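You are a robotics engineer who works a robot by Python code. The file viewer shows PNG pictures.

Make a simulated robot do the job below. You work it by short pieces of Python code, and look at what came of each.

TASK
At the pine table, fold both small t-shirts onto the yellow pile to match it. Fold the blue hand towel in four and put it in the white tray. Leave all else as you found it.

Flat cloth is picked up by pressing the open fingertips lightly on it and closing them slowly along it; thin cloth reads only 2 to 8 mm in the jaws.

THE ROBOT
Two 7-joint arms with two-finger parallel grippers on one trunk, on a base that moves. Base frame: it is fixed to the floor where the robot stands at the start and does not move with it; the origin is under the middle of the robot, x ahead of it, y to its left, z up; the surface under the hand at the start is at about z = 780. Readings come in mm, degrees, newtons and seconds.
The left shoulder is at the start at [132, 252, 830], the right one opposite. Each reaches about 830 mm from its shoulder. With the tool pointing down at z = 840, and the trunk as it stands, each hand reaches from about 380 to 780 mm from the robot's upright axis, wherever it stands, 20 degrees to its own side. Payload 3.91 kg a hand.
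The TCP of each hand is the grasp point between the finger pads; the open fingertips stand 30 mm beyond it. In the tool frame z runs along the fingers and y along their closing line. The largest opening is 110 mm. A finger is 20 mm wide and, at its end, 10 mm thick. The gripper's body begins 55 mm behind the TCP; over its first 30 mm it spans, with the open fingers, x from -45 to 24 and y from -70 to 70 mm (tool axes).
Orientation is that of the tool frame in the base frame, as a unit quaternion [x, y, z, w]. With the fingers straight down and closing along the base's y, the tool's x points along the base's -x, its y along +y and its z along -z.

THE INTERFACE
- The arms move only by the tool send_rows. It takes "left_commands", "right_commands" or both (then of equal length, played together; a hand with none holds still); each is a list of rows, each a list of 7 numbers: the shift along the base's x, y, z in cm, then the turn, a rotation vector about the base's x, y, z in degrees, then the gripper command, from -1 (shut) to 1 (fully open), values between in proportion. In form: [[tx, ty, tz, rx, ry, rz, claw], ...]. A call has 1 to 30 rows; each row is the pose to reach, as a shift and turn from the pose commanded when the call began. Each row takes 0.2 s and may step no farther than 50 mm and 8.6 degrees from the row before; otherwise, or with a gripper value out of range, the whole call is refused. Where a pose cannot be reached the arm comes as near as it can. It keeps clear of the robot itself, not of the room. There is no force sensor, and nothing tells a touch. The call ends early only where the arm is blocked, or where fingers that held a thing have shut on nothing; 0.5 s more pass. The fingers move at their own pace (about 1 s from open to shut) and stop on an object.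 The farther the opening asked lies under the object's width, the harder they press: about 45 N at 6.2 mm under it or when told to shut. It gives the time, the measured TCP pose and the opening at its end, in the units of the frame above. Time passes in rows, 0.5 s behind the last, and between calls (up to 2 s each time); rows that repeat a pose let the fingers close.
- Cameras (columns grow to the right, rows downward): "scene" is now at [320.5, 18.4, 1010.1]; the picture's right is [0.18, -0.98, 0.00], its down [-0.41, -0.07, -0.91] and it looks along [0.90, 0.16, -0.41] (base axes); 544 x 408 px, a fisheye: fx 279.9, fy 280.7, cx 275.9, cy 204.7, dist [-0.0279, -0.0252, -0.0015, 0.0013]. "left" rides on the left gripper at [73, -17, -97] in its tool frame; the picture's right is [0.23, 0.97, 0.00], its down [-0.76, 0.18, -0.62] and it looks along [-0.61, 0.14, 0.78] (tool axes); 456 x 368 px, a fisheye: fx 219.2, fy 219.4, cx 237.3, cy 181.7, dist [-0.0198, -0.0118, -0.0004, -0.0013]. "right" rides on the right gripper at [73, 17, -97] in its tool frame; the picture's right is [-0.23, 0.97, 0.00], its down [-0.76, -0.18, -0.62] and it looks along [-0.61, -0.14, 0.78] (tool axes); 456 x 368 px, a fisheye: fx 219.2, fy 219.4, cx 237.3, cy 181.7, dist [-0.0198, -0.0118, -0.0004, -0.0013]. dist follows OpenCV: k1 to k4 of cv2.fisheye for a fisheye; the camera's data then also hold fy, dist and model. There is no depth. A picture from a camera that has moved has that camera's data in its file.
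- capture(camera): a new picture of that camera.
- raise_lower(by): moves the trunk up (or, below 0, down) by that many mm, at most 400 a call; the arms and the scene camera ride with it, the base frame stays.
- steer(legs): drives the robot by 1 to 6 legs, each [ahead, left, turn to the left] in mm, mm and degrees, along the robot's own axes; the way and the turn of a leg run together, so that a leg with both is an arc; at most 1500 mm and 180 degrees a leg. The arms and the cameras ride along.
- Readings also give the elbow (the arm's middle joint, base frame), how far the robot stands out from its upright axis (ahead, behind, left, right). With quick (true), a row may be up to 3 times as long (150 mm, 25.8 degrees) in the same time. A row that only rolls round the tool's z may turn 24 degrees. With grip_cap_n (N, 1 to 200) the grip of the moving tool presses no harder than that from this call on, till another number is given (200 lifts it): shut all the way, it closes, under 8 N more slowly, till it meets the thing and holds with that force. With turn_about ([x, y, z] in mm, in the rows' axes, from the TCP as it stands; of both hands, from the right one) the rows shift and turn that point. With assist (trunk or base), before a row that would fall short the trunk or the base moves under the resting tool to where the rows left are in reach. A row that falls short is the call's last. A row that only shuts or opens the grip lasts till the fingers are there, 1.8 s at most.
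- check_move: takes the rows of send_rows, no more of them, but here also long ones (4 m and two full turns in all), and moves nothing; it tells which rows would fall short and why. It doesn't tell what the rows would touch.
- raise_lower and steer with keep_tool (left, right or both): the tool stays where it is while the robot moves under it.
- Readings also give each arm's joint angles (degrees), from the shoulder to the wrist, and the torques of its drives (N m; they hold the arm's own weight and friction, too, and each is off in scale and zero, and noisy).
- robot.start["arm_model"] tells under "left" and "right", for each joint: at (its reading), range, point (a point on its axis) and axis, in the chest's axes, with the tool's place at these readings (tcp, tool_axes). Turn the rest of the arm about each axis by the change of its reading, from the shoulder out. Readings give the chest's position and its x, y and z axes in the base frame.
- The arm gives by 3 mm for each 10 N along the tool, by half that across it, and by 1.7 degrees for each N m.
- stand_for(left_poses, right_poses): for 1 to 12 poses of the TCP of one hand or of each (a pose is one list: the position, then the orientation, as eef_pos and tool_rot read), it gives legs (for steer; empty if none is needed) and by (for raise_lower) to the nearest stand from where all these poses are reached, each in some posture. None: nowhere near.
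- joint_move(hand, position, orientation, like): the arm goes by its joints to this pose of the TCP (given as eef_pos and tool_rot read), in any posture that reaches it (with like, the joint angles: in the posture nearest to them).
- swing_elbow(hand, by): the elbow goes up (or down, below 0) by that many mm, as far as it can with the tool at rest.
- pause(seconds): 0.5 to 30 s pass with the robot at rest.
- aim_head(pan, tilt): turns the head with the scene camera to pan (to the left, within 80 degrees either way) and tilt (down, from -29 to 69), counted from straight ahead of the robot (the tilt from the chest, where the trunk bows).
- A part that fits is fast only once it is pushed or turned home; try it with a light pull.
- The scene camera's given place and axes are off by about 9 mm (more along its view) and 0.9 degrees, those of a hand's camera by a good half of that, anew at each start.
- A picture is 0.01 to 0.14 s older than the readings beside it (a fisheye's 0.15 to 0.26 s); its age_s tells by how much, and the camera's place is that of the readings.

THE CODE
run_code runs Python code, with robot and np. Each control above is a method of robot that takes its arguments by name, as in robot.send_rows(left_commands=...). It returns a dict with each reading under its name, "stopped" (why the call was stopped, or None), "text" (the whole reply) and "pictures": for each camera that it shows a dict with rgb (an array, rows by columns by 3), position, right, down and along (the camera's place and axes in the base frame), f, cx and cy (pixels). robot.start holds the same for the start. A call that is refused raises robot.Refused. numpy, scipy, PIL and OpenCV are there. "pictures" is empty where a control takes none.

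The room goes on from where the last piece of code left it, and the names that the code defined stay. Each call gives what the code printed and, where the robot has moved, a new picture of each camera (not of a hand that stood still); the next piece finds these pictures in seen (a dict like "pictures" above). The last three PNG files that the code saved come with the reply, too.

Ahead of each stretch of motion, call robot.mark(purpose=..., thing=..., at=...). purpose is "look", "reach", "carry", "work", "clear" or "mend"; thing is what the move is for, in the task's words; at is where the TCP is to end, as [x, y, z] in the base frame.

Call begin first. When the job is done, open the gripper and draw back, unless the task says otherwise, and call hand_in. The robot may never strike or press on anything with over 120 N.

Request:
begin()

```text
The code runs in /workdir/runs/start0.
time: 0.0
left_eef_pos: [322.4, 503.1, 1048.3]
left_tool_rot: [-0.003, 1.0, 0.004, 0.0]
left_opening: 110.0
left_joint angles: [67.4, 142.9, -2.7, 84.2, 140.1, -115.4, -6.2]
left_joint torques: [2.04, 10.26, 4.92, -4.54, 0.1, -0.08, 0.05]
left_elbow: [58.9, 454.0, 1086.1]
right_eef_pos: [499.2, 4.5, 968.2]
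right_tool_rot: [0.003, 1.0, -0.001, 0.003]
right_opening: 110.0
right_joint angles: [167.1, 5.3, -74.5, 71.4, 117.1, -115.4, 77.1]
right_joint torques: [15.93, 3.52, 7.35, -2.54, 0.03, 0.05, 0.02]
right_elbow: [411.1, -254.0, 1014.2]
trunk travel left (down, up): [-100.0, 414.0]
robot x, y, heading: [1.0, -0.4, 0.4]
stands out: [540.0, 320.0, 570.0, 330.0]
chest position: [118.2, 0.1, 843.9]
chest axes: [[0.7083, 0.0, -0.706], [0.0, 1.0, 0.0], [0.706, 0.0, 0.7083]]
head pan, tilt: [10.2, 24.5]
at 0 s; pictures: scene, right, left
```

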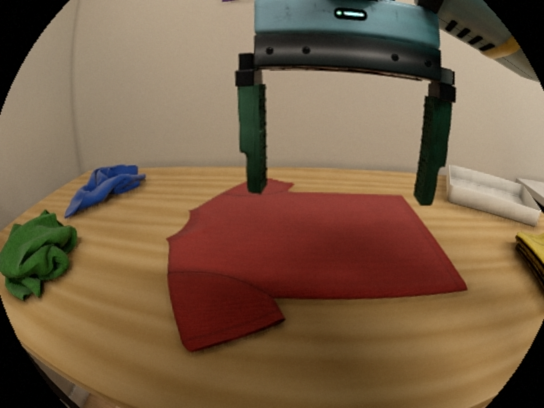

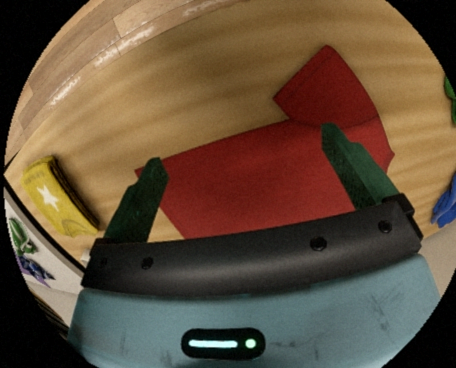

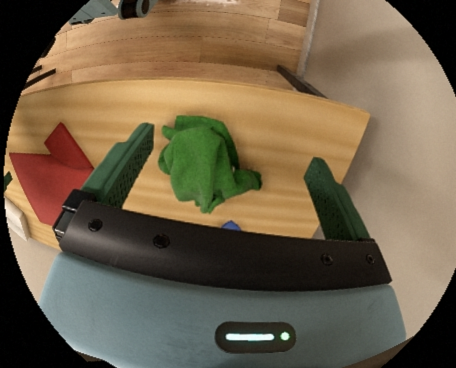

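```python
import json, cv2, os
from PIL import Image
s=robot.start
for k,v in s.items():
    if k=='pictures':
        for c,p in v.items():
            print(c,{a:(b if a!='rgb' else b.shape) for a,b in p.items()})
    else: print(k,v)
for c,p in s['pictures'].items():
    Image.fromarray(p['rgb']).resize((p['rgb'].shape[1]*2,p['rgb'].shape[0]*2),Image.LANCZOS).save(f'{c}.png')
print([a for a in dir(robot) if not a.startswith('_')])
```

```text
stopped None
text time: 0.0
left_eef_pos: [322.4, 503.1, 1048.3]
left_tool_rot: [-0.003, 1.0, 0.004, 0.0]
left_opening: 110.0
left_joint angles: [67.4, 142.9, -2.7, 84.2, 140.1, -115.4, -6.2]
left_joint torques: [2.04, 10.26, 4.92, -4.54, 0.1, -0.08, 0.05]
left_elbow: [58.9, 454.0, 1086.1]
right_eef_pos: [499.2, 4.5, 968.2]
right_tool_rot: [0.003, 1.0, -0.001, 0.003]
right_opening: 110.0
right_joint angles: [167.1, 5.3, -74.5, 71.4, 117.1, -115.4, 77.1]
right_joint torques: [15.93, 3.52, 7.35, -2.54, 0.03, 0.05, 0.02]
right_elbow: [411.1, -254.0, 1014.2]
trunk travel left (down, up): [-100.0, 414.0]
robot x, y, heading: [1.0, -0.4, 0.4]
stands out: [540.0, 320.0, 570.0, 330.0]
chest position: [118.2, 0.1, 843.9]
chest axes: [[0.7083, 0.0, -0.706], [0.0, 1.0, 0.0], [0.706, 0.0, 0.7083]]
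head pan, tilt: [10.2, 24.5]
time 0.0
left_eef_pos [322.4, 503.1, 1048.3]
left_tool_rot [-0.003, 1.0, 0.004, 0.0]
left_opening 110.0
left_joint angles [67.4, 142.9, -2.7, 84.2, 140.1, -115.4, -6.2]
left_joint torques [2.04, 10.26, 4.92, -4.54, 0.1, -0.08, 0.05]
left_elbow [58.9, 454.0, 1086.1]
right_eef_pos [499.2, 4.5, 968.2]
right_tool_rot [0.003, 1.0, -0.001, 0.003]
right_opening 110.0
right_joint angles [167.1, 5.3, -74.5, 71.4, 117.1, -115.4, 77.1]
right_joint torques [15.93, 3.52, 7.35, -2.54, 0.03, 0.05, 0.02]
right_elbow [411.1, -254.0, 1014.2]
trunk travel left (down, up) [-100.0, 414.0]
robot x, y, heading [1.0, -0.4, 0.4]
stands out [540.0, 320.0, 570.0, 330.0]
chest position [118.2, 0.1, 843.9]
chest axes [[0.7083, 0.0, -0.706], [0.0, 1.0, 0.0], [0.706, 0.0, 0.7083]]
head pan, tilt [10.2, 24.5]
scene {'position': array([ 320.5,   18.4, 1010.1]), 'right': array([ 0.1767, -0.9843,  0.    ]), 'down': array([-0.4081, -0.0733, -0.91  ]), 'along': array([ 0.8956,  0.1608, -0.4147]), 'f': 279.9, 'cx': 275.9, 'cy': 204.7, 'fy': 280.7, 'dist': array([-0.0279, -0.0252, -0.0015,  0.0013]), 'model': 'fisheye', 'age_s': 0.23, 'rgb': (408, 544, 3)}
right {'position': array([ 426. ,   21.4, 1065.9]), 'right': array([ 0.2338,  0.9723, -0.0025]), 'down': array([ 0.7582, -0.1807,  0.6264]), 'along': array([ 0.6086, -0.1483, -0.7795]), 'f': 219.2, 'cx': 237.3, 'cy': 181.7, 'fy': 219.4, 'dist': array([-0.0198, -0.0118, -0.0004, -0.0013]), 'model': 'fisheye', 'age_s': 0.159, 'rgb': (368, 456, 3)}
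left {'position': array([ 249.4,  484.8, 1144.9]), 'right': array([-0.2309,  0.9729,  0.0049]), 'down': array([0.7621, 0.1778, 0.6226]), 'along': array([ 0.6048,  0.1475, -0.7825]), 'f': 219.2, 'cx': 237.3, 'cy': 181.7, 'fy': 219.4, 'dist': array([-0.0198, -0.0118, -0.0004, -0.0013]), 'model': 'fisheye', 'age_s': 0.215, 'rgb': (368, 456, 3)}
arm_model {'left': {'at': [67.36, 142.91, -2.7, 84.15, 140.09, -115.38, -6.18], 'range': [[-66.0, 170.0], [-23.0, 147.0], [-147.0, 147.0], [2.0, 144.0], [-164.0, 164.0], [-115.0, 115.0], [-172.0, 172.0]], 'point': [[20.0, 182.0, 0.0], [20.0, 252.0, 0.0], [-53.5, 312.2, 30.7], [-212.7, 453.8, 129.5], [-203.1, 481.4, 228.1], [-133.4, 502.0, 423.9], [-94.6, 502.4, 384.9]], 'axis': [[0.0, -1.0, 0.0], [0.385, 0.0, 0.9229], [0.7362, -0.6031, -0.3071], [0.5379, 0.7968, -0.2753], [-0.3336, -0.0988, -0.9375], [0.0841, -0.9936, 0.0747], [-0.7053, -0.0064, 0.7088]], 'slides': [False, False, False, False, False, False, False], 'tcp': [0.6, 503.3, 289.2], 'tool_axes': [[-0.7088, -0.0048, -0.7054], [-0.0079, 1.0, 0.0011], [0.7053, 0.0064, -0.7088]]}, 'right': {'at': [167.1, 5.28, -74.5, 71.43, 117.08, -115.38, 77.11], 'range': [[-66.0, 170.0], [-23.0, 147.0], [-147.0, 147.0], [2.0, 144.0], [-164.0, 164.0], [-115.0, 115.0], [-172.0, 172.0]], 'point': [[20.0, -182.0, 0.0], [20.0, -252.0, 0.0], [42.2, -261.2, 96.9], [86.8, -253.8, 327.4], [80.0, -179.1, 397.6], [47.1, 4.8, 491.1], [86.1, 4.7, 452.3]], 'axis': [[0.0, -1.0, 0.0], [0.9747, 0.0, -0.2233], [0.2224, -0.092, 0.9706], [-0.9448, -0.266, 0.1912], [-0.1573, 0.8803, 0.4476], [0.686, -0.2287, 0.6907], [0.7092, -0.0018, -0.705]], 'slides': [False, False, False, False, False, False, False], 'tcp': [181.9, 4.5, 357.2], 'tool_axes': [[-0.705, 0.0057, -0.7092], [0.0053, 1.0, 0.0028], [0.7092, -0.0018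, -0.705]]}}
['Refused', 'start']
at 0 s; pictures: scene.png, right.png, left.png
```

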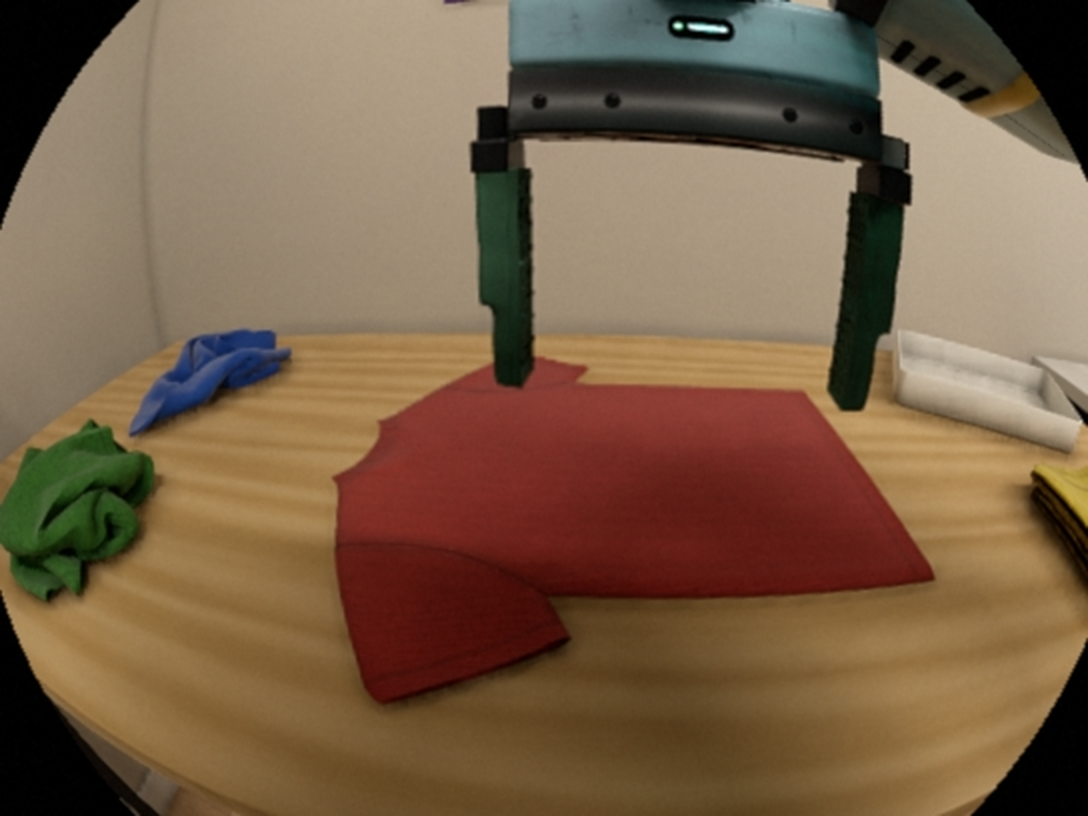

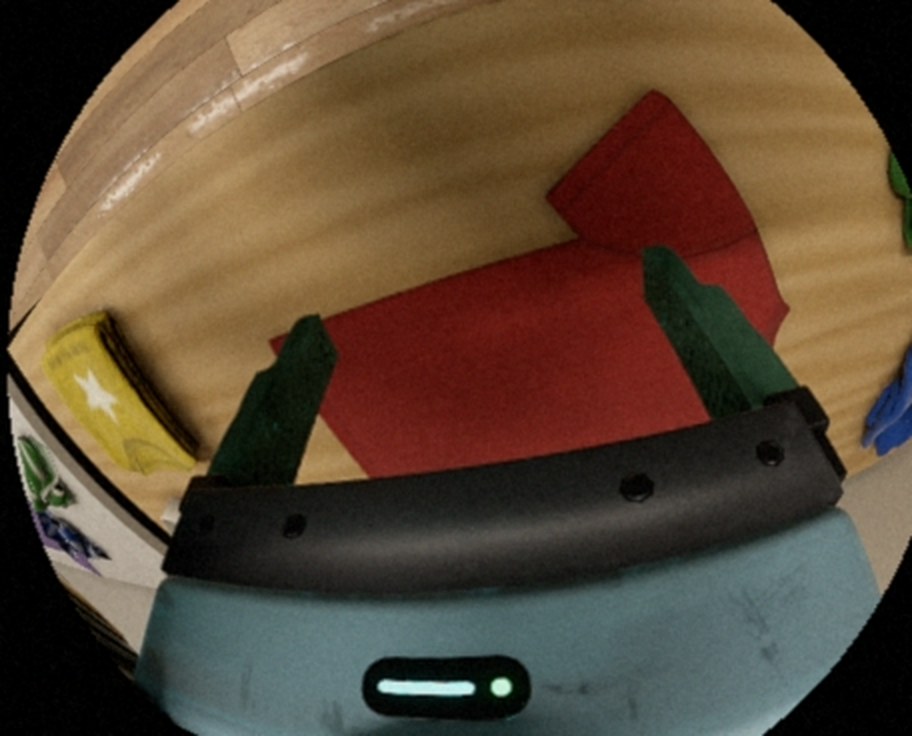

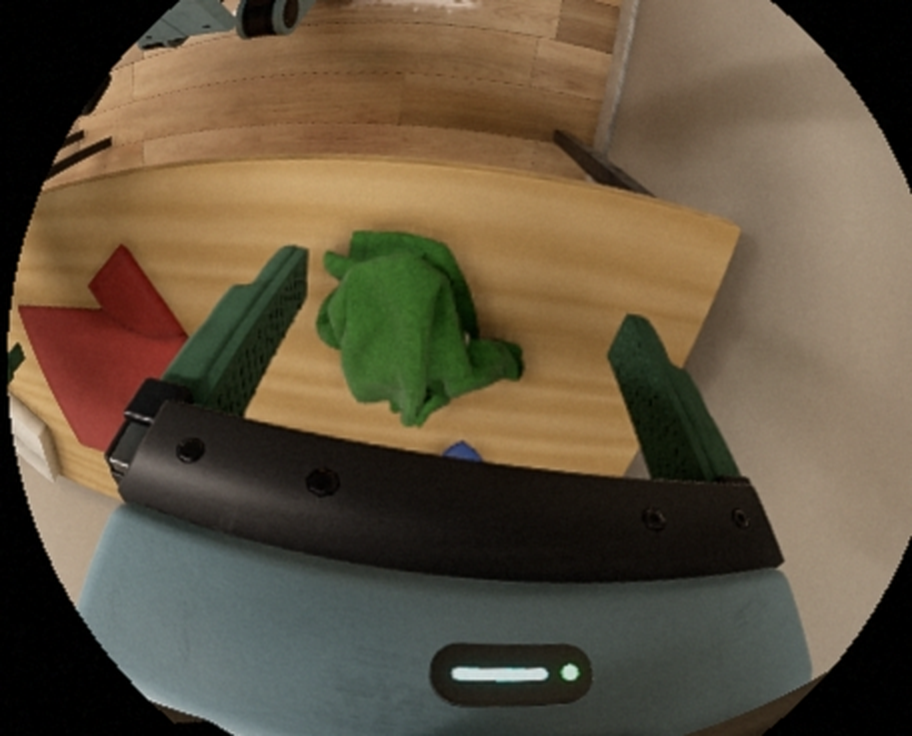

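```python
from scipy.spatial.transform import Rotation as Rot
from PIL import ImageDraw
TZ=780.
def proj(p,P):
    P=np.asarray(P,float); d=P-np.asarray(p['position'])
    x=d@p['right']; y=d@p['down']; z=d@p['along']
    r=np.hypot(x,y); th=np.arctan2(r,z); k=p['dist']
    td=th*(1+k[0]*th**2+k[1]*th**4+k[2]*th**6+k[3]*th**8)
    s=td/np.maximum(r,1e-9)
    return np.stack([p['cx']+p['f']*x*s,p['cy']+p['fy']*y*s],-1),th
def ray(p,u,v):
    x=(u-p['cx'])/p['f']; y=(v-p['cy'])/p['fy']; td=np.hypot(x,y); k=p['dist']; th=td
    for i in range(30):
        th=td/(1+k[0]*th**2+k[1]*th**4+k[2]*th**6+k[3]*th**8)
    s=np.sin(th)/max(td,1e-9)
    return x*s*np.asarray(p['right'])+y*s*np.asarray(p['down'])+np.cos(th)*np.asarray(p['along'])
def hit(p,u,v,z=None):
    z=TZ if z is None else z
    r=ray(p,u,v); o=np.asarray(p['position']); return o+r*(z-o[2])/r[2]
def tri(obs):
    A=np.zeros((3,3));b=np.zeros(3)
    for p,u,v in obs:
        r=ray(p,u,v);M=np.eye(3)-np.outer(r,r);A+=M;b+=M@np.asarray(p['position'])
    X=np.linalg.solve(A,b)
    return X,[round(float(np.linalg.norm(np.cross(X-p['position'],ray(p,u,v)))),1) for p,u,v in obs]
def top(p,name=None,xr=(200,1100),yr=(-800,900),z=None,sc=0.7,grid=100,pts=None):
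    z=TZ if z is None else z
    xs=np.arange(xr[1],xr[0],-1/sc); ys=np.arange(yr[1],yr[0],-1/sc)
    Y,X=np.meshgrid(ys,xs)
    uv,th=proj(p,np.stack([X,Y,np.full_like(X,z)],-1))
    uv[th>1.35]=-10
    im=cv2.remap(p['rgb'],uv[...,0].astype(np.float32),uv[...,1].astype(np.float32),cv2.INTER_CUBIC)
    if name is None: return im
    I=Image.fromarray(im); d=ImageDraw.Draw(I,'RGBA')
    for x in range(int(np.ceil(xr[0]/grid))*grid,int(xr[1])+1,grid):
        r=(xr[1]-x)*sc; d.line([(0,r),(I.size[0],r)],fill=(255,255,255,70)); d.text((2,r-11),str(x),fill=(0,255,255,255))
    for y in range(int(np.ceil(yr[0]/grid))*grid,int(yr[1])+1,grid):
        c=(yr[1]-y)*sc; d.line([(c,0),(c,I.size[1])],fill=(255,255,255,70)); d.text((c+2,2),str(y),fill=(0,255,255,255))
    if pts is not None:
        for q in pts:
            c=(yr[1]-q[1])*sc; r=(xr[1]-q[0])*sc; d.ellipse([c-3,r-3,c+3,r+3],outline=(255,0,255,255))
    I.save(name); return im
def big(p,name,k=2,box=None):
    a=p['rgb']
    if box: a=a[box[1]:box[3],box[0]:box[2]]
    Image.fromarray(a).resize((int(a.shape[1]*k),int(a.shape[0]*k)),Image.LANCZOS).save(name)
P0=robot.start['pictures']
for c in P0: top(P0[c],f'top_{c}.png')
```

```text
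at 0 s; pictures: top_scene.png, top_right.png, top_left.png
```

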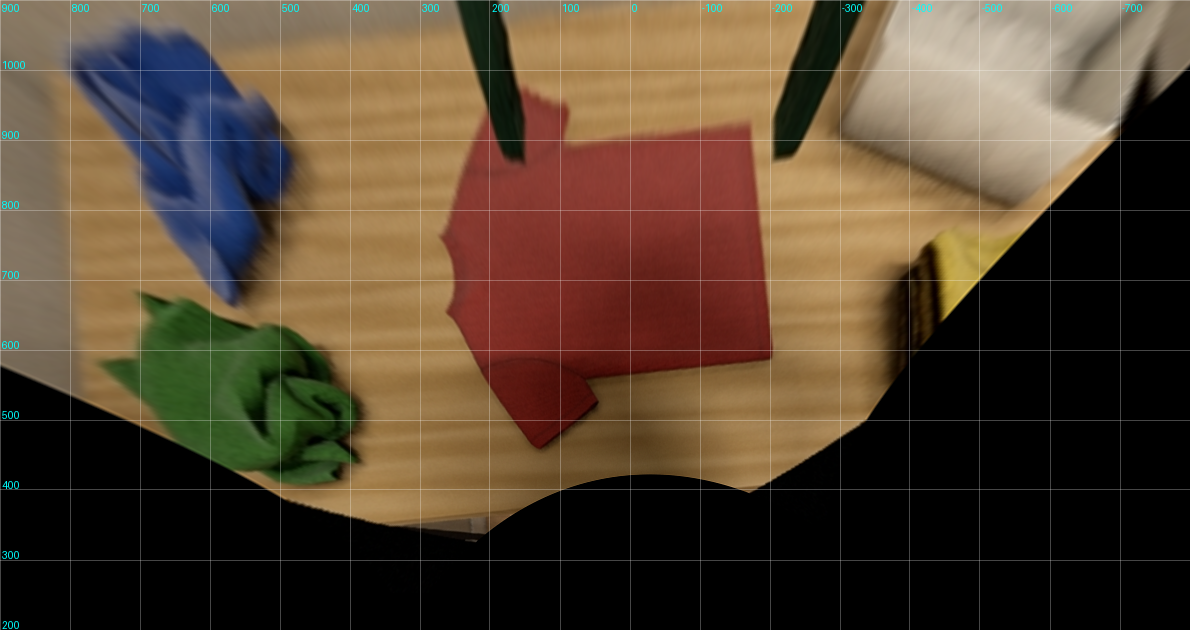

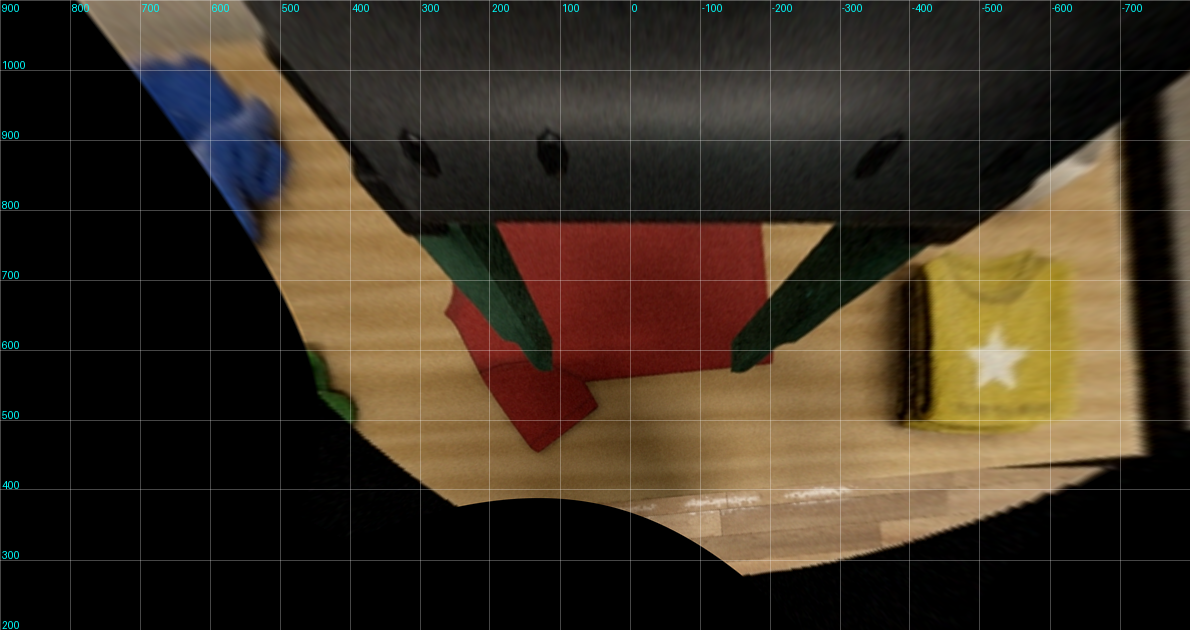

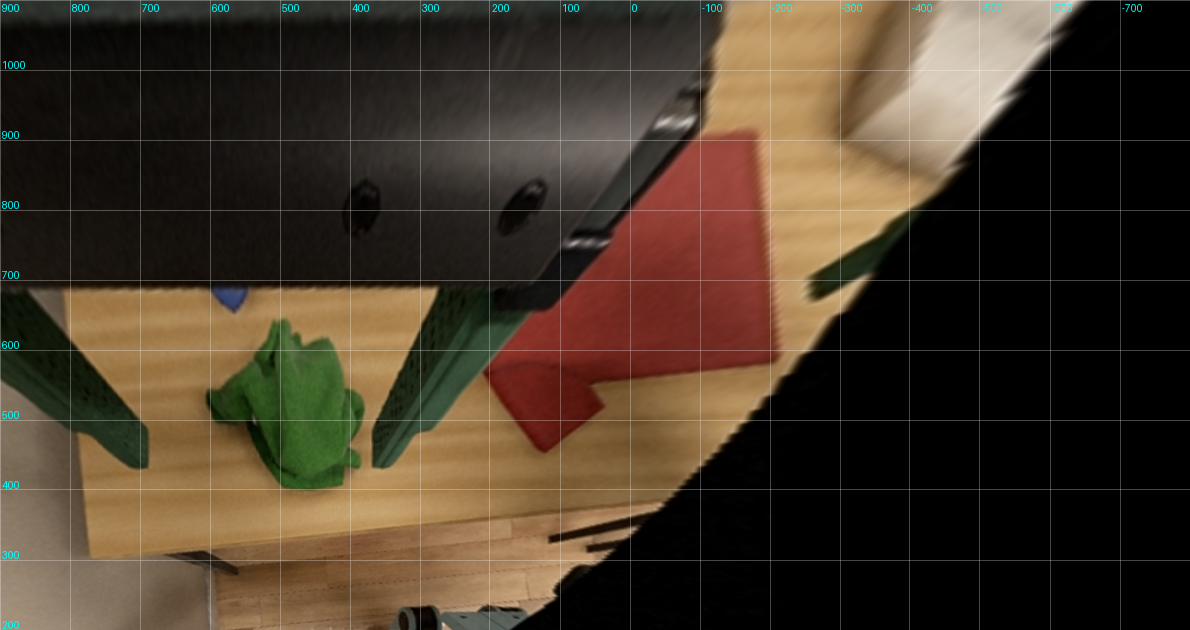

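```python
D=[0,1,0,0]
for L,Rr in [([[900,150,810]+D,[560,150,810]+D],[[910,-150,810]+D,[590,-150,810]+D]),
             ([[950,130,810]+D,[480,130,810]+D],[[910,-150,810]+D,[590,-150,810]+D]),
             ([[700,200,1400]+D,[700,200,810]+D],[[700,-200,1400]+D,[700,-200,810]+D]),
             ([[500,200,1300]+D,[700,200,810]+D],[[500,-200,1300]+D,[700,-200,810]+D])]:
    try:
        r=robot.stand_for(left_poses=L,right_poses=Rr); print(r['text'] if isinstance(r,dict) else r)
    except Exception as e: print('err',e)
r=robot.check_move(right_commands=[[0,0,-15,0,0,0,1],[20,0,-15,0,0,0,1],[30,-15,-15,0,0,0,1],[40,-15,-15,0,0,0,1]]); print(r['text'])
```

```text
legs: [[375.0, 150.0, 0.0], [0.0, 0.0, -15.0]]
by: 300.0
legs: None
by: None
legs: [[300.0, 0.0, 0.0]]
by: 400.0
legs: [[150.0, 0.0, 0.0]]
by: 300.0
right hand would fall short: row 2, 3, 4 (row 2: the arm would meet the robot's body; short by 14.0 mm and 0.0 degrees; no clear posture reaches the last pose from here; it does with the base 300.0 mm ahead and 0.0 to the left; with assist the robot looks for a place from which the rows are in reach)
at 0 s; pictures: scene
```

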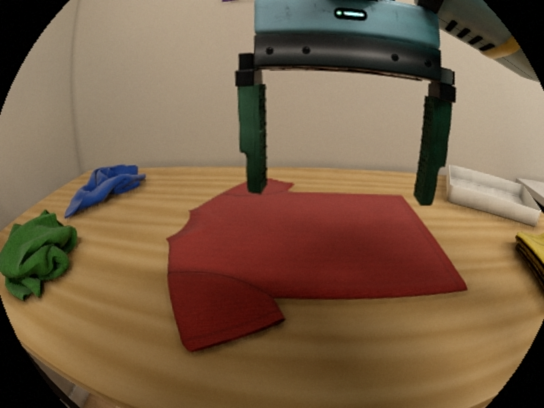

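```python
robot.mark(purpose='look',thing='yellow pile and white tray',at=[499,4,1268])
r=robot.raise_lower(by=350); print(r['text'])
r=robot.aim_head(pan=-30,tilt=42); print(r['text'])
p=robot.capture(camera='scene')['pictures']['scene']; Pa=p
big(p,'a.png'); top(p,'t.png',xr=(200,1250))
```

```text
time: 4.8
left_eef_pos: [323.3, 503.6, 1397.0]
left_tool_rot: [-0.002, 1.0, 0.003, -0.003]
left_opening: 110.0
left_joint angles: [25.7, 136.2, 13.6, 75.3, 133.8, -115.2, -0.7]
left_joint torques: [6.65, 12.15, 5.13, -4.34, 0.11, -0.13, 0.06]
left_elbow: [54.9, 476.9, 1438.3]
right_eef_pos: [500.1, 5.1, 1316.6]
right_tool_rot: [0.003, 1.0, -0.001, 0.0]
right_opening: 110.0
right_joint angles: [141.7, -2.1, -81.2, 48.4, 110.0, -115.3, 57.8]
right_joint torques: [18.55, 4.01, 6.37, -1.85, 0.02, -0.07, -0.03]
right_elbow: [328.9, -209.9, 1366.8]
trunk travel left (down, up): [-450.0, 64.0]
robot x, y, heading: [1.0, -0.4, 0.4]
stands out: [550.0, 280.0, 570.0, 310.0]
chest position: [28.8, 0.1, 1198.9]
chest axes: [[0.9357, 0.0, -0.3529], [0.0, 1.0, 0.0], [0.3529, 0.0, 0.9357]]
head pan, tilt: [10.2, 24.5]
time: 6.3
left_eef_pos: [322.7, 503.4, 1397.8]
left_tool_rot: [-0.002, 1.0, 0.003, -0.001]
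left_opening: 110.0
left_joint angles: [25.8, 136.2, 13.6, 75.3, 133.8, -115.3, -0.7]
left_joint torques: [6.29, 12.02, 5.2, -4.28, 0.07, -0.07, 0.06]
left_elbow: [54.0, 476.9, 1439.0]
right_eef_pos: [499.5, 4.9, 1318.0]
right_tool_rot: [0.003, 1.0, -0.001, 0.001]
right_opening: 110.0
right_joint angles: [141.8, -2.1, -81.2, 48.4, 110.0, -115.3, 57.8]
right_joint torques: [18.47, 3.95, 6.17, -1.99, 0.02, 0.03, 0.01]
right_elbow: [328.9, -209.9, 1366.8]
trunk travel left (down, up): [-450.0, 64.0]
robot x, y, heading: [1.0, -0.4, 0.4]
stands out: [550.0, 280.0, 570.0, 310.0]
chest position: [28.7, 0.1, 1198.9]
chest axes: [[0.9357, 0.0, -0.3528], [0.0, 1.0, 0.0], [0.3528, 0.0, 0.9357]]
head pan, tilt: [-30.1, 42.0]
at 6 s; pictures: scene, right, left, a.png, t.png
```

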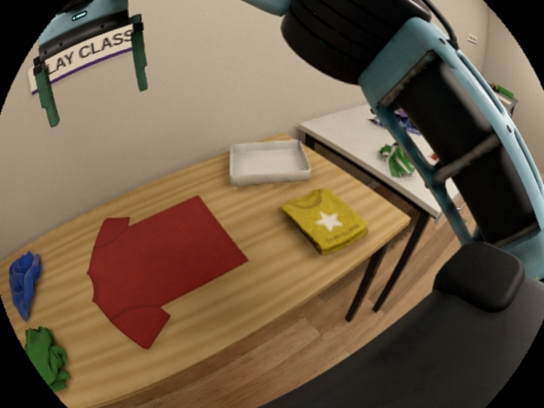

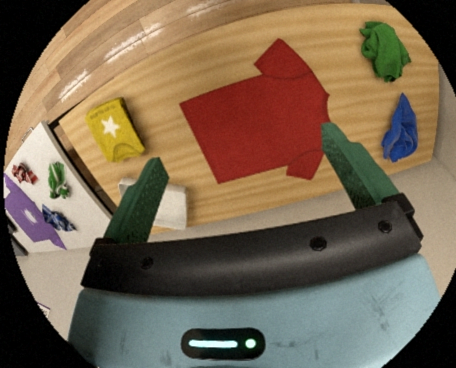

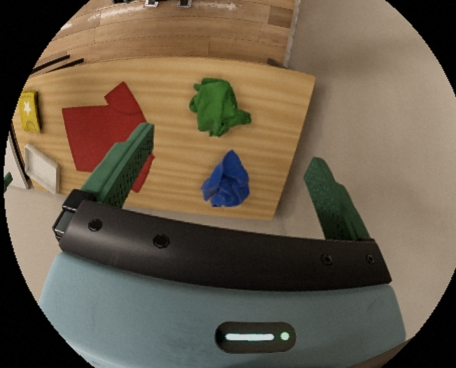

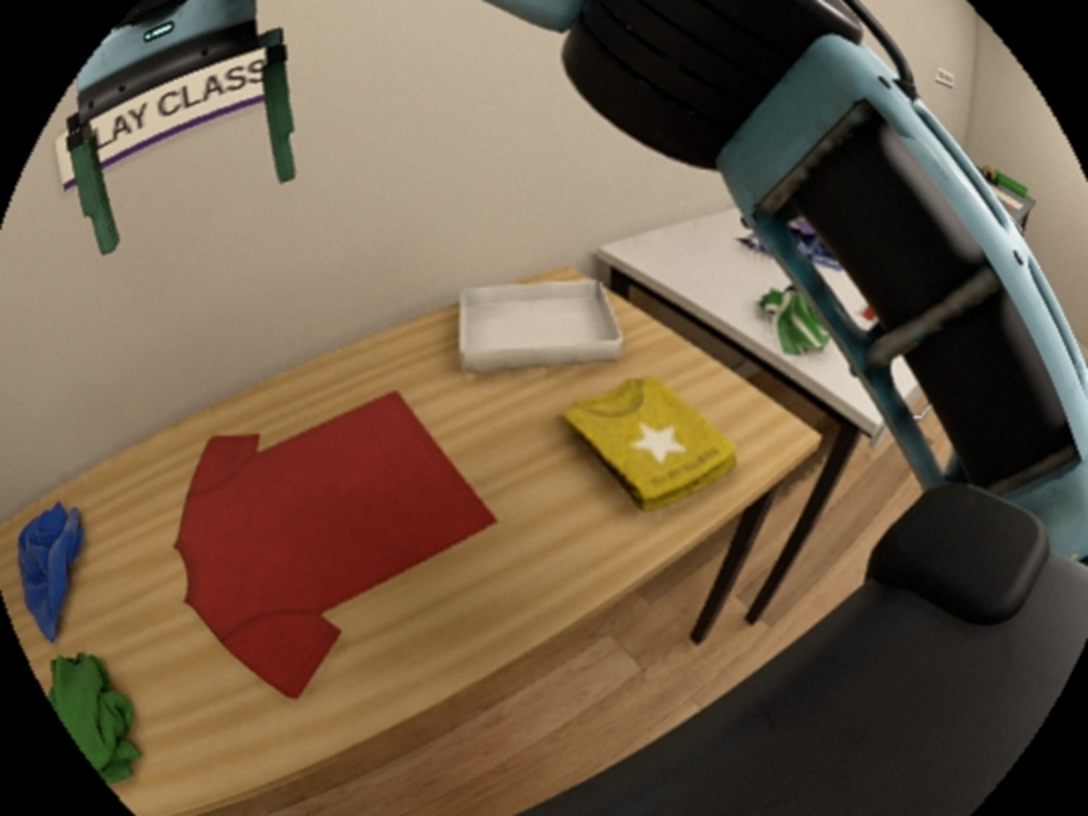

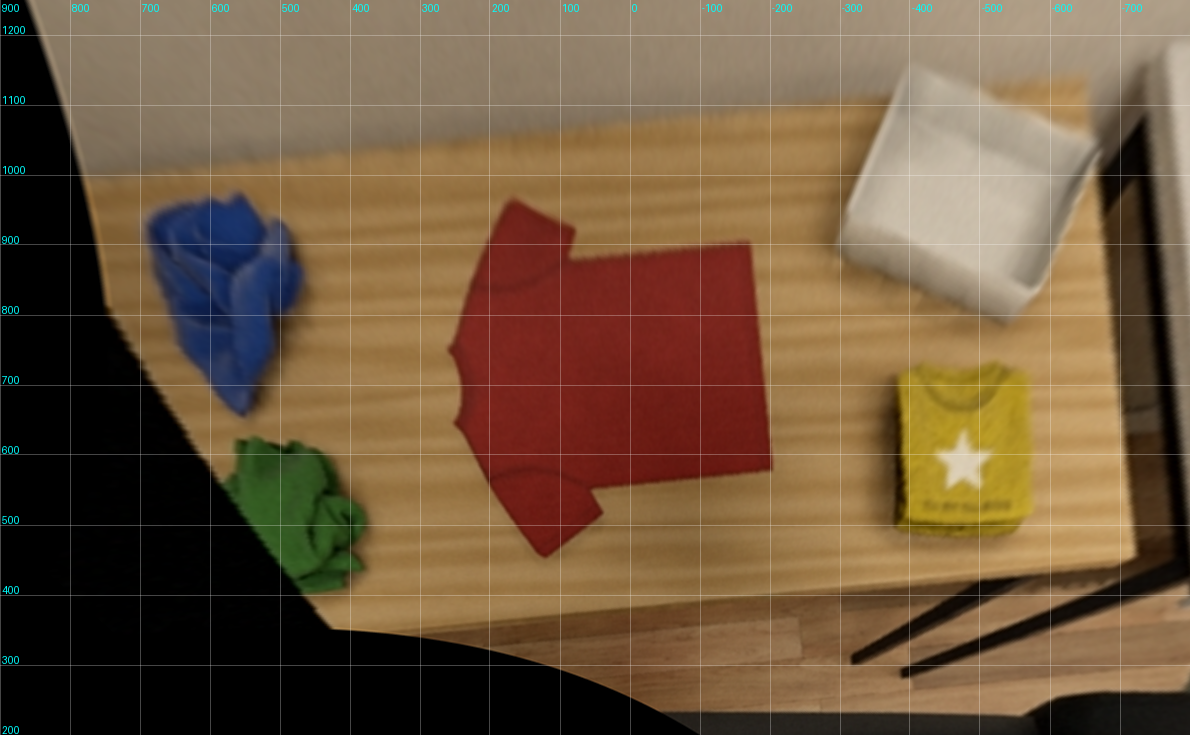

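```python
def cap(c='scene',n=3):
    ps=[robot.capture(camera=c)['pictures'][c] for i in range(n)]
    p=dict(ps[-1]); p['rgb']=np.mean([q['rgb'].astype(float) for q in ps],0).round().astype(np.uint8); return p
Pa=cap('scene',6); Pr=cap('right',6); Pl=cap('left',6)
big(Pa,'a.png',8,(270,175,385,265)); big(Pr,'b.png',8,(70,85,165,175)); top(Pr,'t.png',xr=(300,1150),yr=(-750,800),sc=0.8)
print(Pa['position'],Pr['position'])
```

```text
[ 165.   -46.6 1368.3] [ 426.5   21.8 1415.5]
at 6 s; pictures: a.png, b.png, t.png
```

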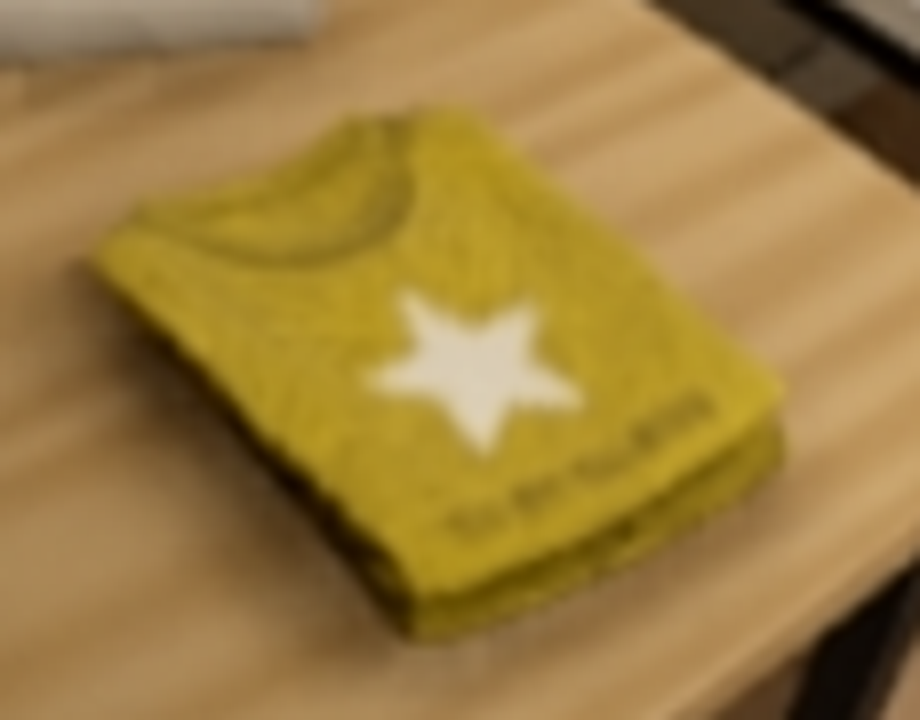

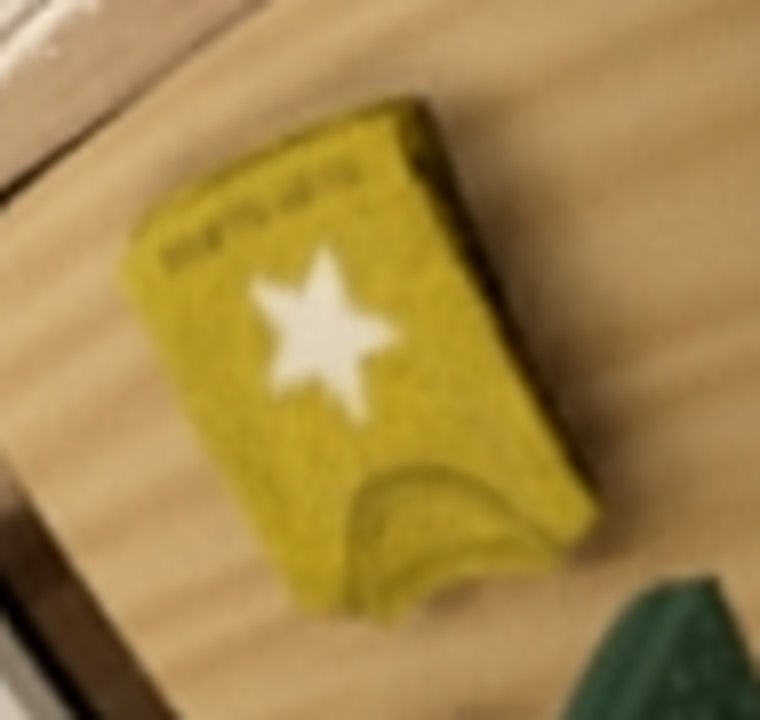

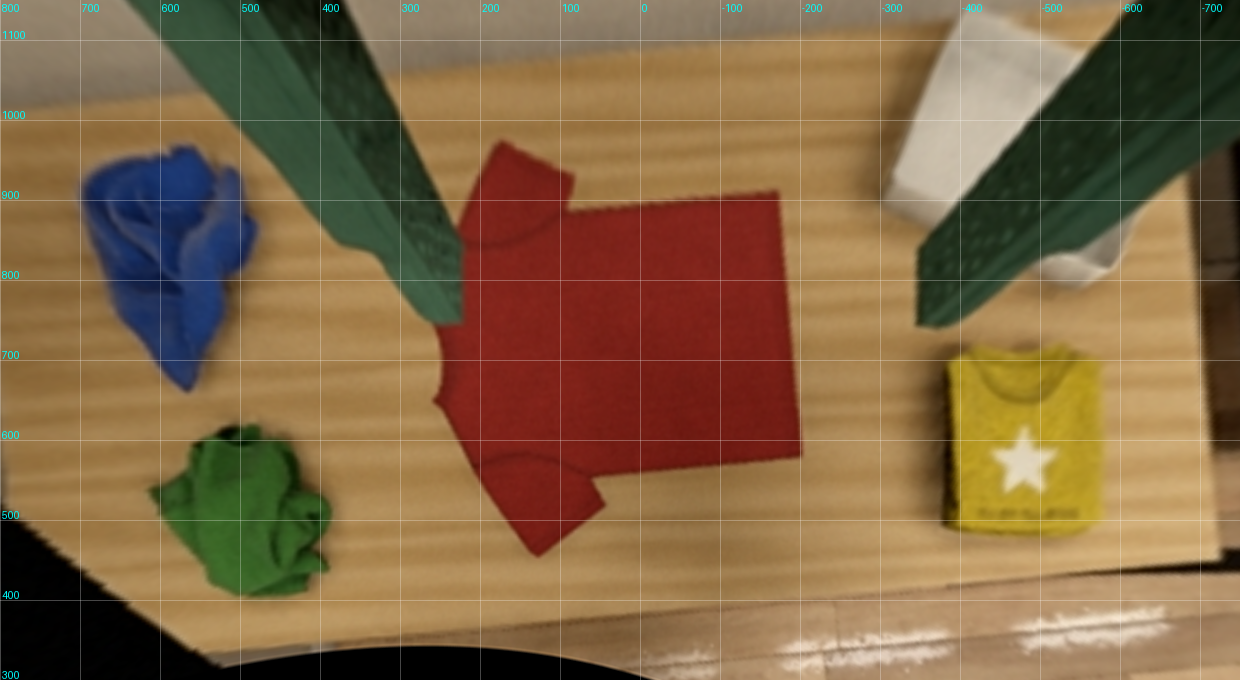

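```python
print('star',tri([(Pa,328.9,220.8),(Pr,109.8,126.4),(P0['right'],49.8,196)]))
print('hem near',tri([(Pa,247.7,260.2),(Pr,179.3,103.5),(P0['right'],134.5,169.5),(P0['scene'],467,289)]))
print('sleeve near',tri([(Pa,147.5,348.5),(Pr,279,38),(P0['right'],327.5,44),(P0['scene'],190,351)]))
top(Pa,'a.png',xr=(430,780),yr=(-620,-300),z=812,sc=2.2,grid=50)
top(Pr,'b.png',xr=(430,780),yr=(-620,-300),z=812,sc=2.2,grid=50)
top(Pa,'t.png',xr=(400,1020),yr=(-260,320),z=781,sc=1.6,grid=50)
```

```text
star (array([ 566.44436952, -453.74655734,  810.08474637]), [0.6, 1.6, 1.2])
hem near (array([ 580.50438035, -199.00069101,  782.97831164]), [3.3, 0.1, 0.8, 3.7])
sleeve near (array([453.99898899, 126.98160091, 786.84739998]), [6.4, 2.9, 4.2, 1.5])
at 6 s; pictures: a.png, b.png, t.png
```

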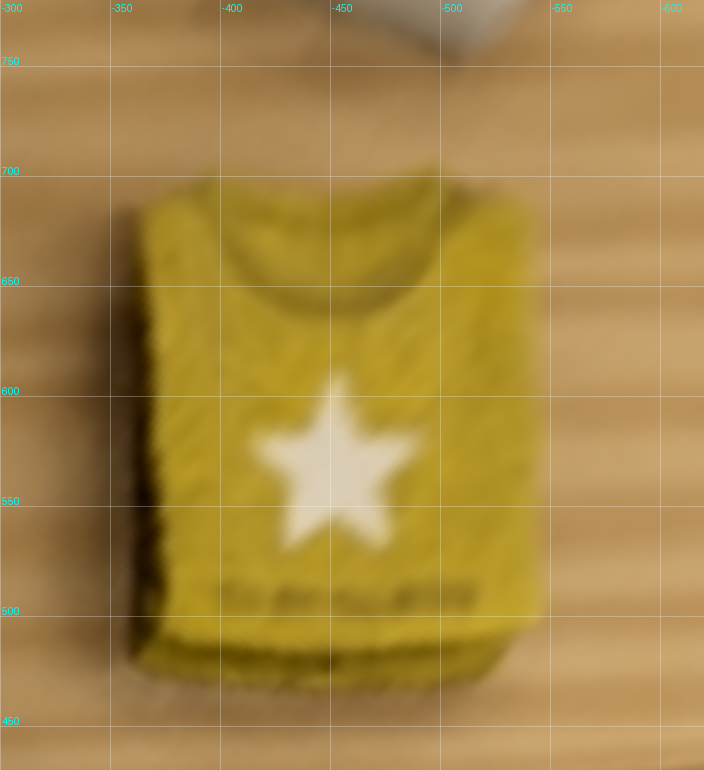

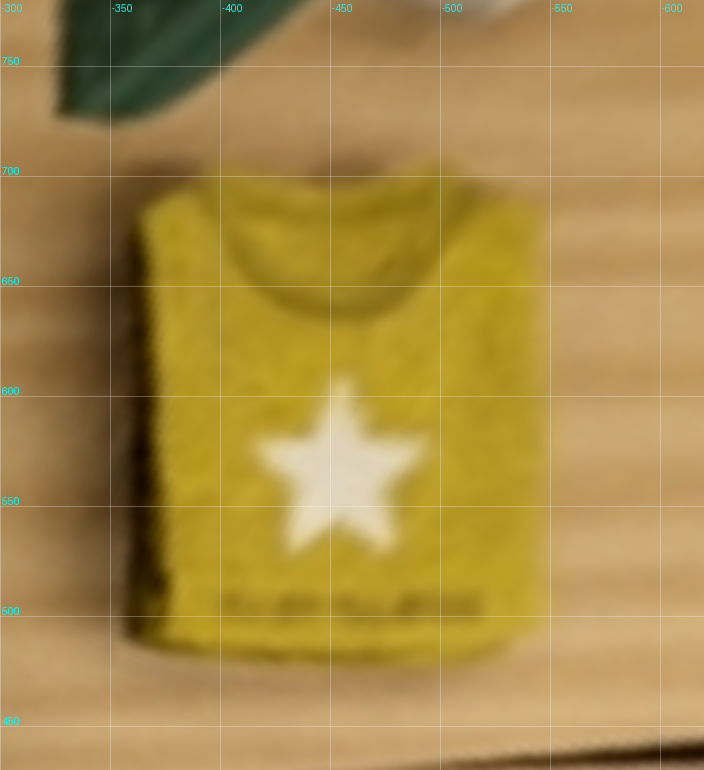

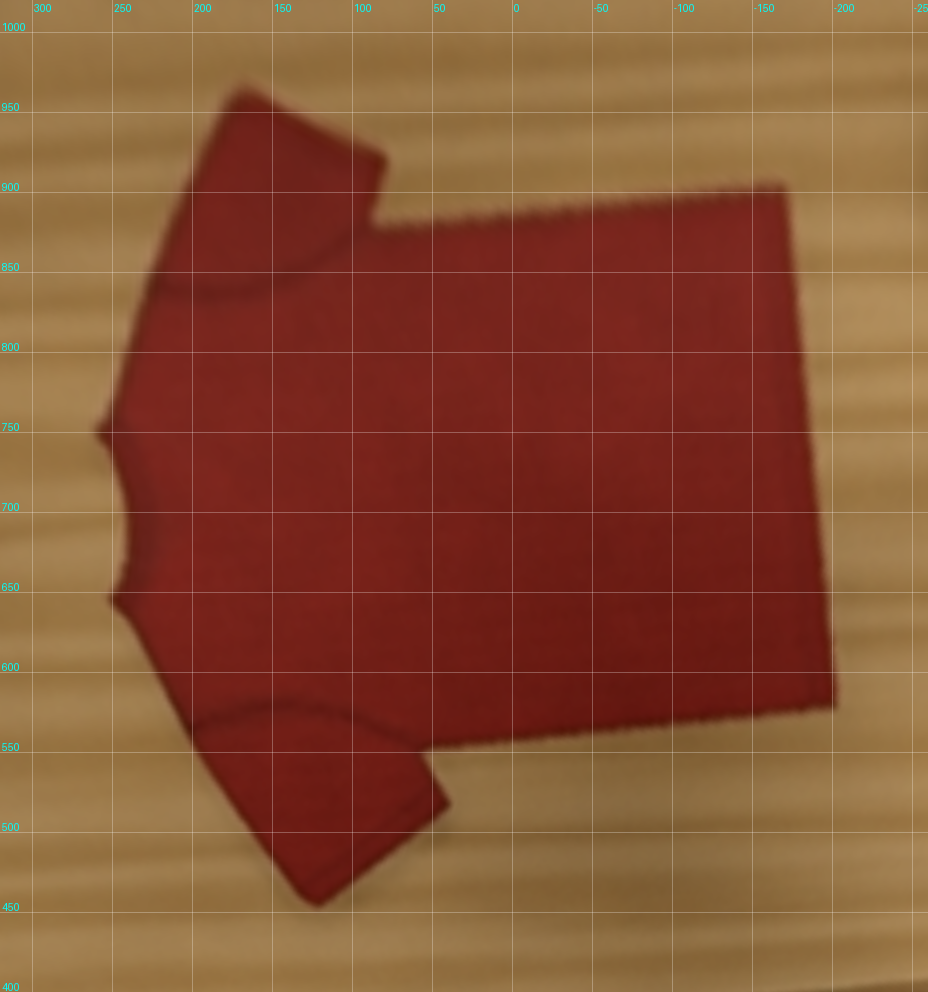

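```python
robot.mark(purpose='look',thing='room between the robot and the pine table',at=[499,5,1318])
r=robot.aim_head(pan=0,tilt=55)
Pb=cap('scene',3); big(Pb,'a.png'); print({k:v for k,v in Pb.items() if k!='rgb'})
big(Pl,'b.png',3,(60,0,380,150))
```

```text
{'position': array([ 163.8,   -0. , 1348.7]), 'right': array([-8.e-04, -1.e+00,  0.e+00]), 'down': array([-8.195e-01,  7.000e-04, -5.730e-01]), 'along': array([ 5.730e-01, -5.000e-04, -8.195e-01]), 'f': 279.9, 'cx': 275.9, 'cy': 204.7, 'fy': 280.7, 'dist': array([-0.0279, -0.0252, -0.0015,  0.0013]), 'model': 'fisheye', 'age_s': 0.238}
at 8 s; pictures: scene, a.png, b.png
```

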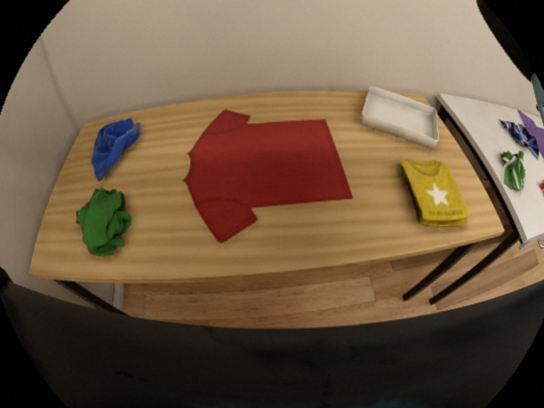

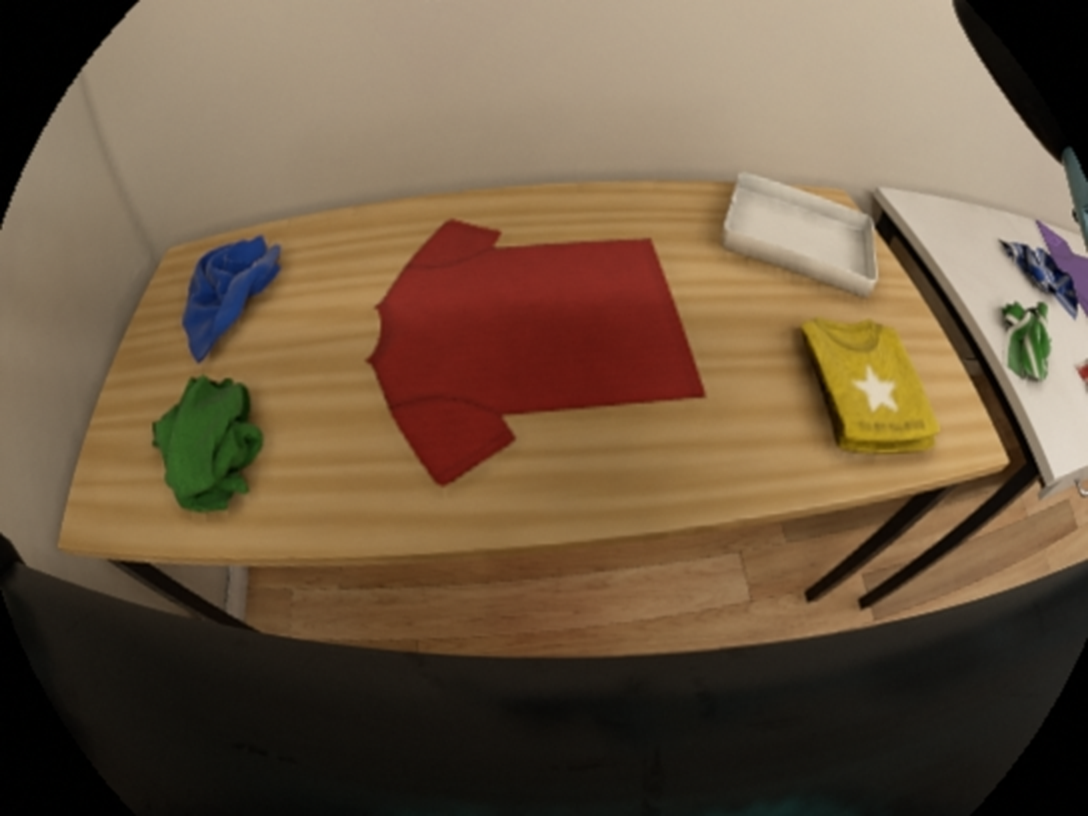

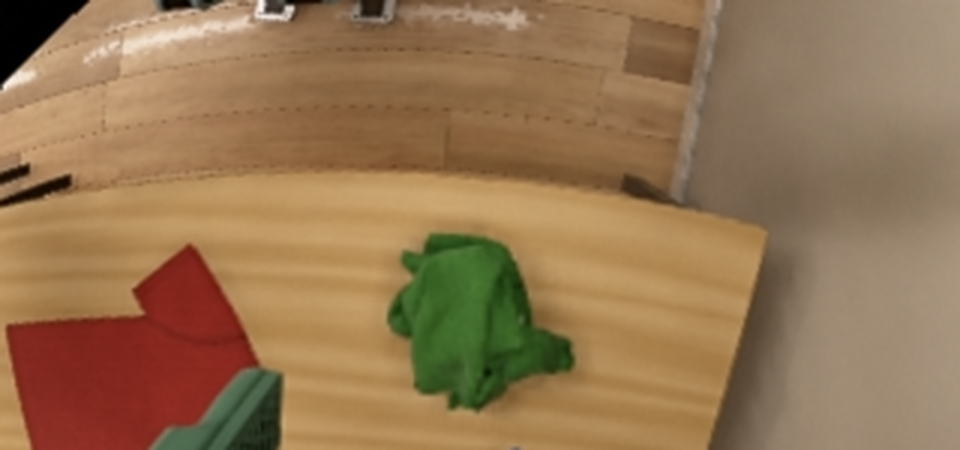

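```python
from scipy.optimize import least_squares
AM=robot.start['arm_model']
def rodr(a,t):
    K=np.array([[0,-a[2],a[1]],[a[2],0,-a[0]],[-a[1],a[0],0]]); return np.eye(3)+np.sin(t)*K+(1-np.cos(t))*K@K
MD={h:dict(at=np.array(AM[h]['at']),rng=np.array(AM[h]['range']),pt=np.array(AM[h]['point']),ax=np.array([np.array(a)/np.linalg.norm(a) for a in AM[h]['axis']]),tcp=np.array(AM[h]['tcp']),R=np.array(AM[h]['tool_axes']).T) for h in AM}
def fk(h,q,full=False):
    m=MD[h]; R=np.eye(3); t=np.zeros(3); pts=[]; axs=[]
    for i in range(7):
        pts.append(R@m['pt'][i]+t); axs.append(R@m['ax'][i])
        Ri=rodr(m['ax'][i],np.radians(q[i]-m['at'][i])); t=t+R@(m['pt'][i]-Ri@m['pt'][i]); R=R@Ri
    if full: return R@m['tcp']+t,R@m['R'],np.array(pts),np.array(axs)
    return R@m['tcp']+t,R@m['R']
def chest(x,y,hd,z):
    b=np.radians(np.interp(z,[744,844,1199,1263],[51.7,44.9,20.66,16.3])); cx=-60+252*np.sin(b)
    Rz=rodr([0,0,1],np.radians(hd)); return np.array([x,y,0])+Rz@np.array([cx,0,z]),Rz@rodr([0,1,0],b)
def ik(h,C,p,R,q0=None,n=6,marg=3):
    cp,cR=C; pl=cR.T@(np.array(p)-cp); Rl=cR.T@R; m=MD[h]; best=None
    rs=np.random.RandomState(0)
    for k in range(n):
        qs=np.array(q0,float) if (q0 is not None and k==0) else (np.array([50,30,0,70,0,0,0.]) if k==0 else m['rng'][:,0]+rs.rand(7)*(m['rng'][:,1]-m['rng'][:,0]))
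        qs=np.clip(qs,m['rng'][:,0]+marg+.1,m['rng'][:,1]-marg-.1)
        def f(q):
            a,b=fk(h,q); return np.r_[a-pl,200*Rot.from_matrix(b@Rl.T).as_rotvec(),0.002*(q-qs)]
        s=least_squares(f,qs,bounds=(m['rng'][:,0]+marg,m['rng'][:,1]-marg),max_nfev=60)
        e=np.linalg.norm(s.fun[:6])
        if best is None or e<best[0]-0.1: best=(e,s.x)
        if e<0.5: break
    return best
# check the model against the readings
for h in ('left','right'):
    a,b=fk(h,r[h+'_joint angles']); cR=np.array(r['chest axes']).T
    print(h,np.array(r['chest position'])+cR@a,r[h+'_eef_pos'])
    a,b,pts,axs=fk(h,np.zeros(7),True); print(a.round(),pts.round(),axs.round(2),b.round(2))
```

```text
left [ 322.80849179  503.88209527 1397.8746659 ] [322.5, 503.4, 1398.0]
[  20.  252. -830.] [[  20.  182.    0.]
 [  20.  252.    0.]
 [  20.  252. -100.]
 [  50.  252. -333.]
 [  20.  252. -431.]
 [  20.  252. -640.]
 [  20.  252. -695.]] [[ 0. -1.  0.]
 [ 1.  0. -0.]
 [ 0.  0.  1.]
 [ 0. -1.  0.]
 [ 0.  0.  1.]
 [ 0. -1.  0.]
 [ 0.  0.  1.]] [[-1. -0. -0.]
 [-0.  1. -0.]
 [ 0. -0. -1.]]
right [ 499.78094222    5.10046221 1317.68248305] [499.4, 4.9, 1318.2]
[  20. -252. -830.] [[  20. -182.    0.]
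 [  20. -252.    0.]
 [  20. -252. -100.]
 [  50. -252. -333.]
 [  20. -252. -431.]
 [  20. -252. -640.]
 [  20. -252. -695.]] [[ 0. -1.  0.]
 [-1.  0.  0.]
 [-0.  0. -1.]
 [ 0. -1.  0.]
 [-0. -0. -1.]
 [ 0. -1.  0.]
 [-0. -0. -1.]] [[-1. -0. -0.]
 [-0.  1. -0.]
 [ 0. -0. -1.]]
at 8 s; pictures: none, as the robot has not moved
```

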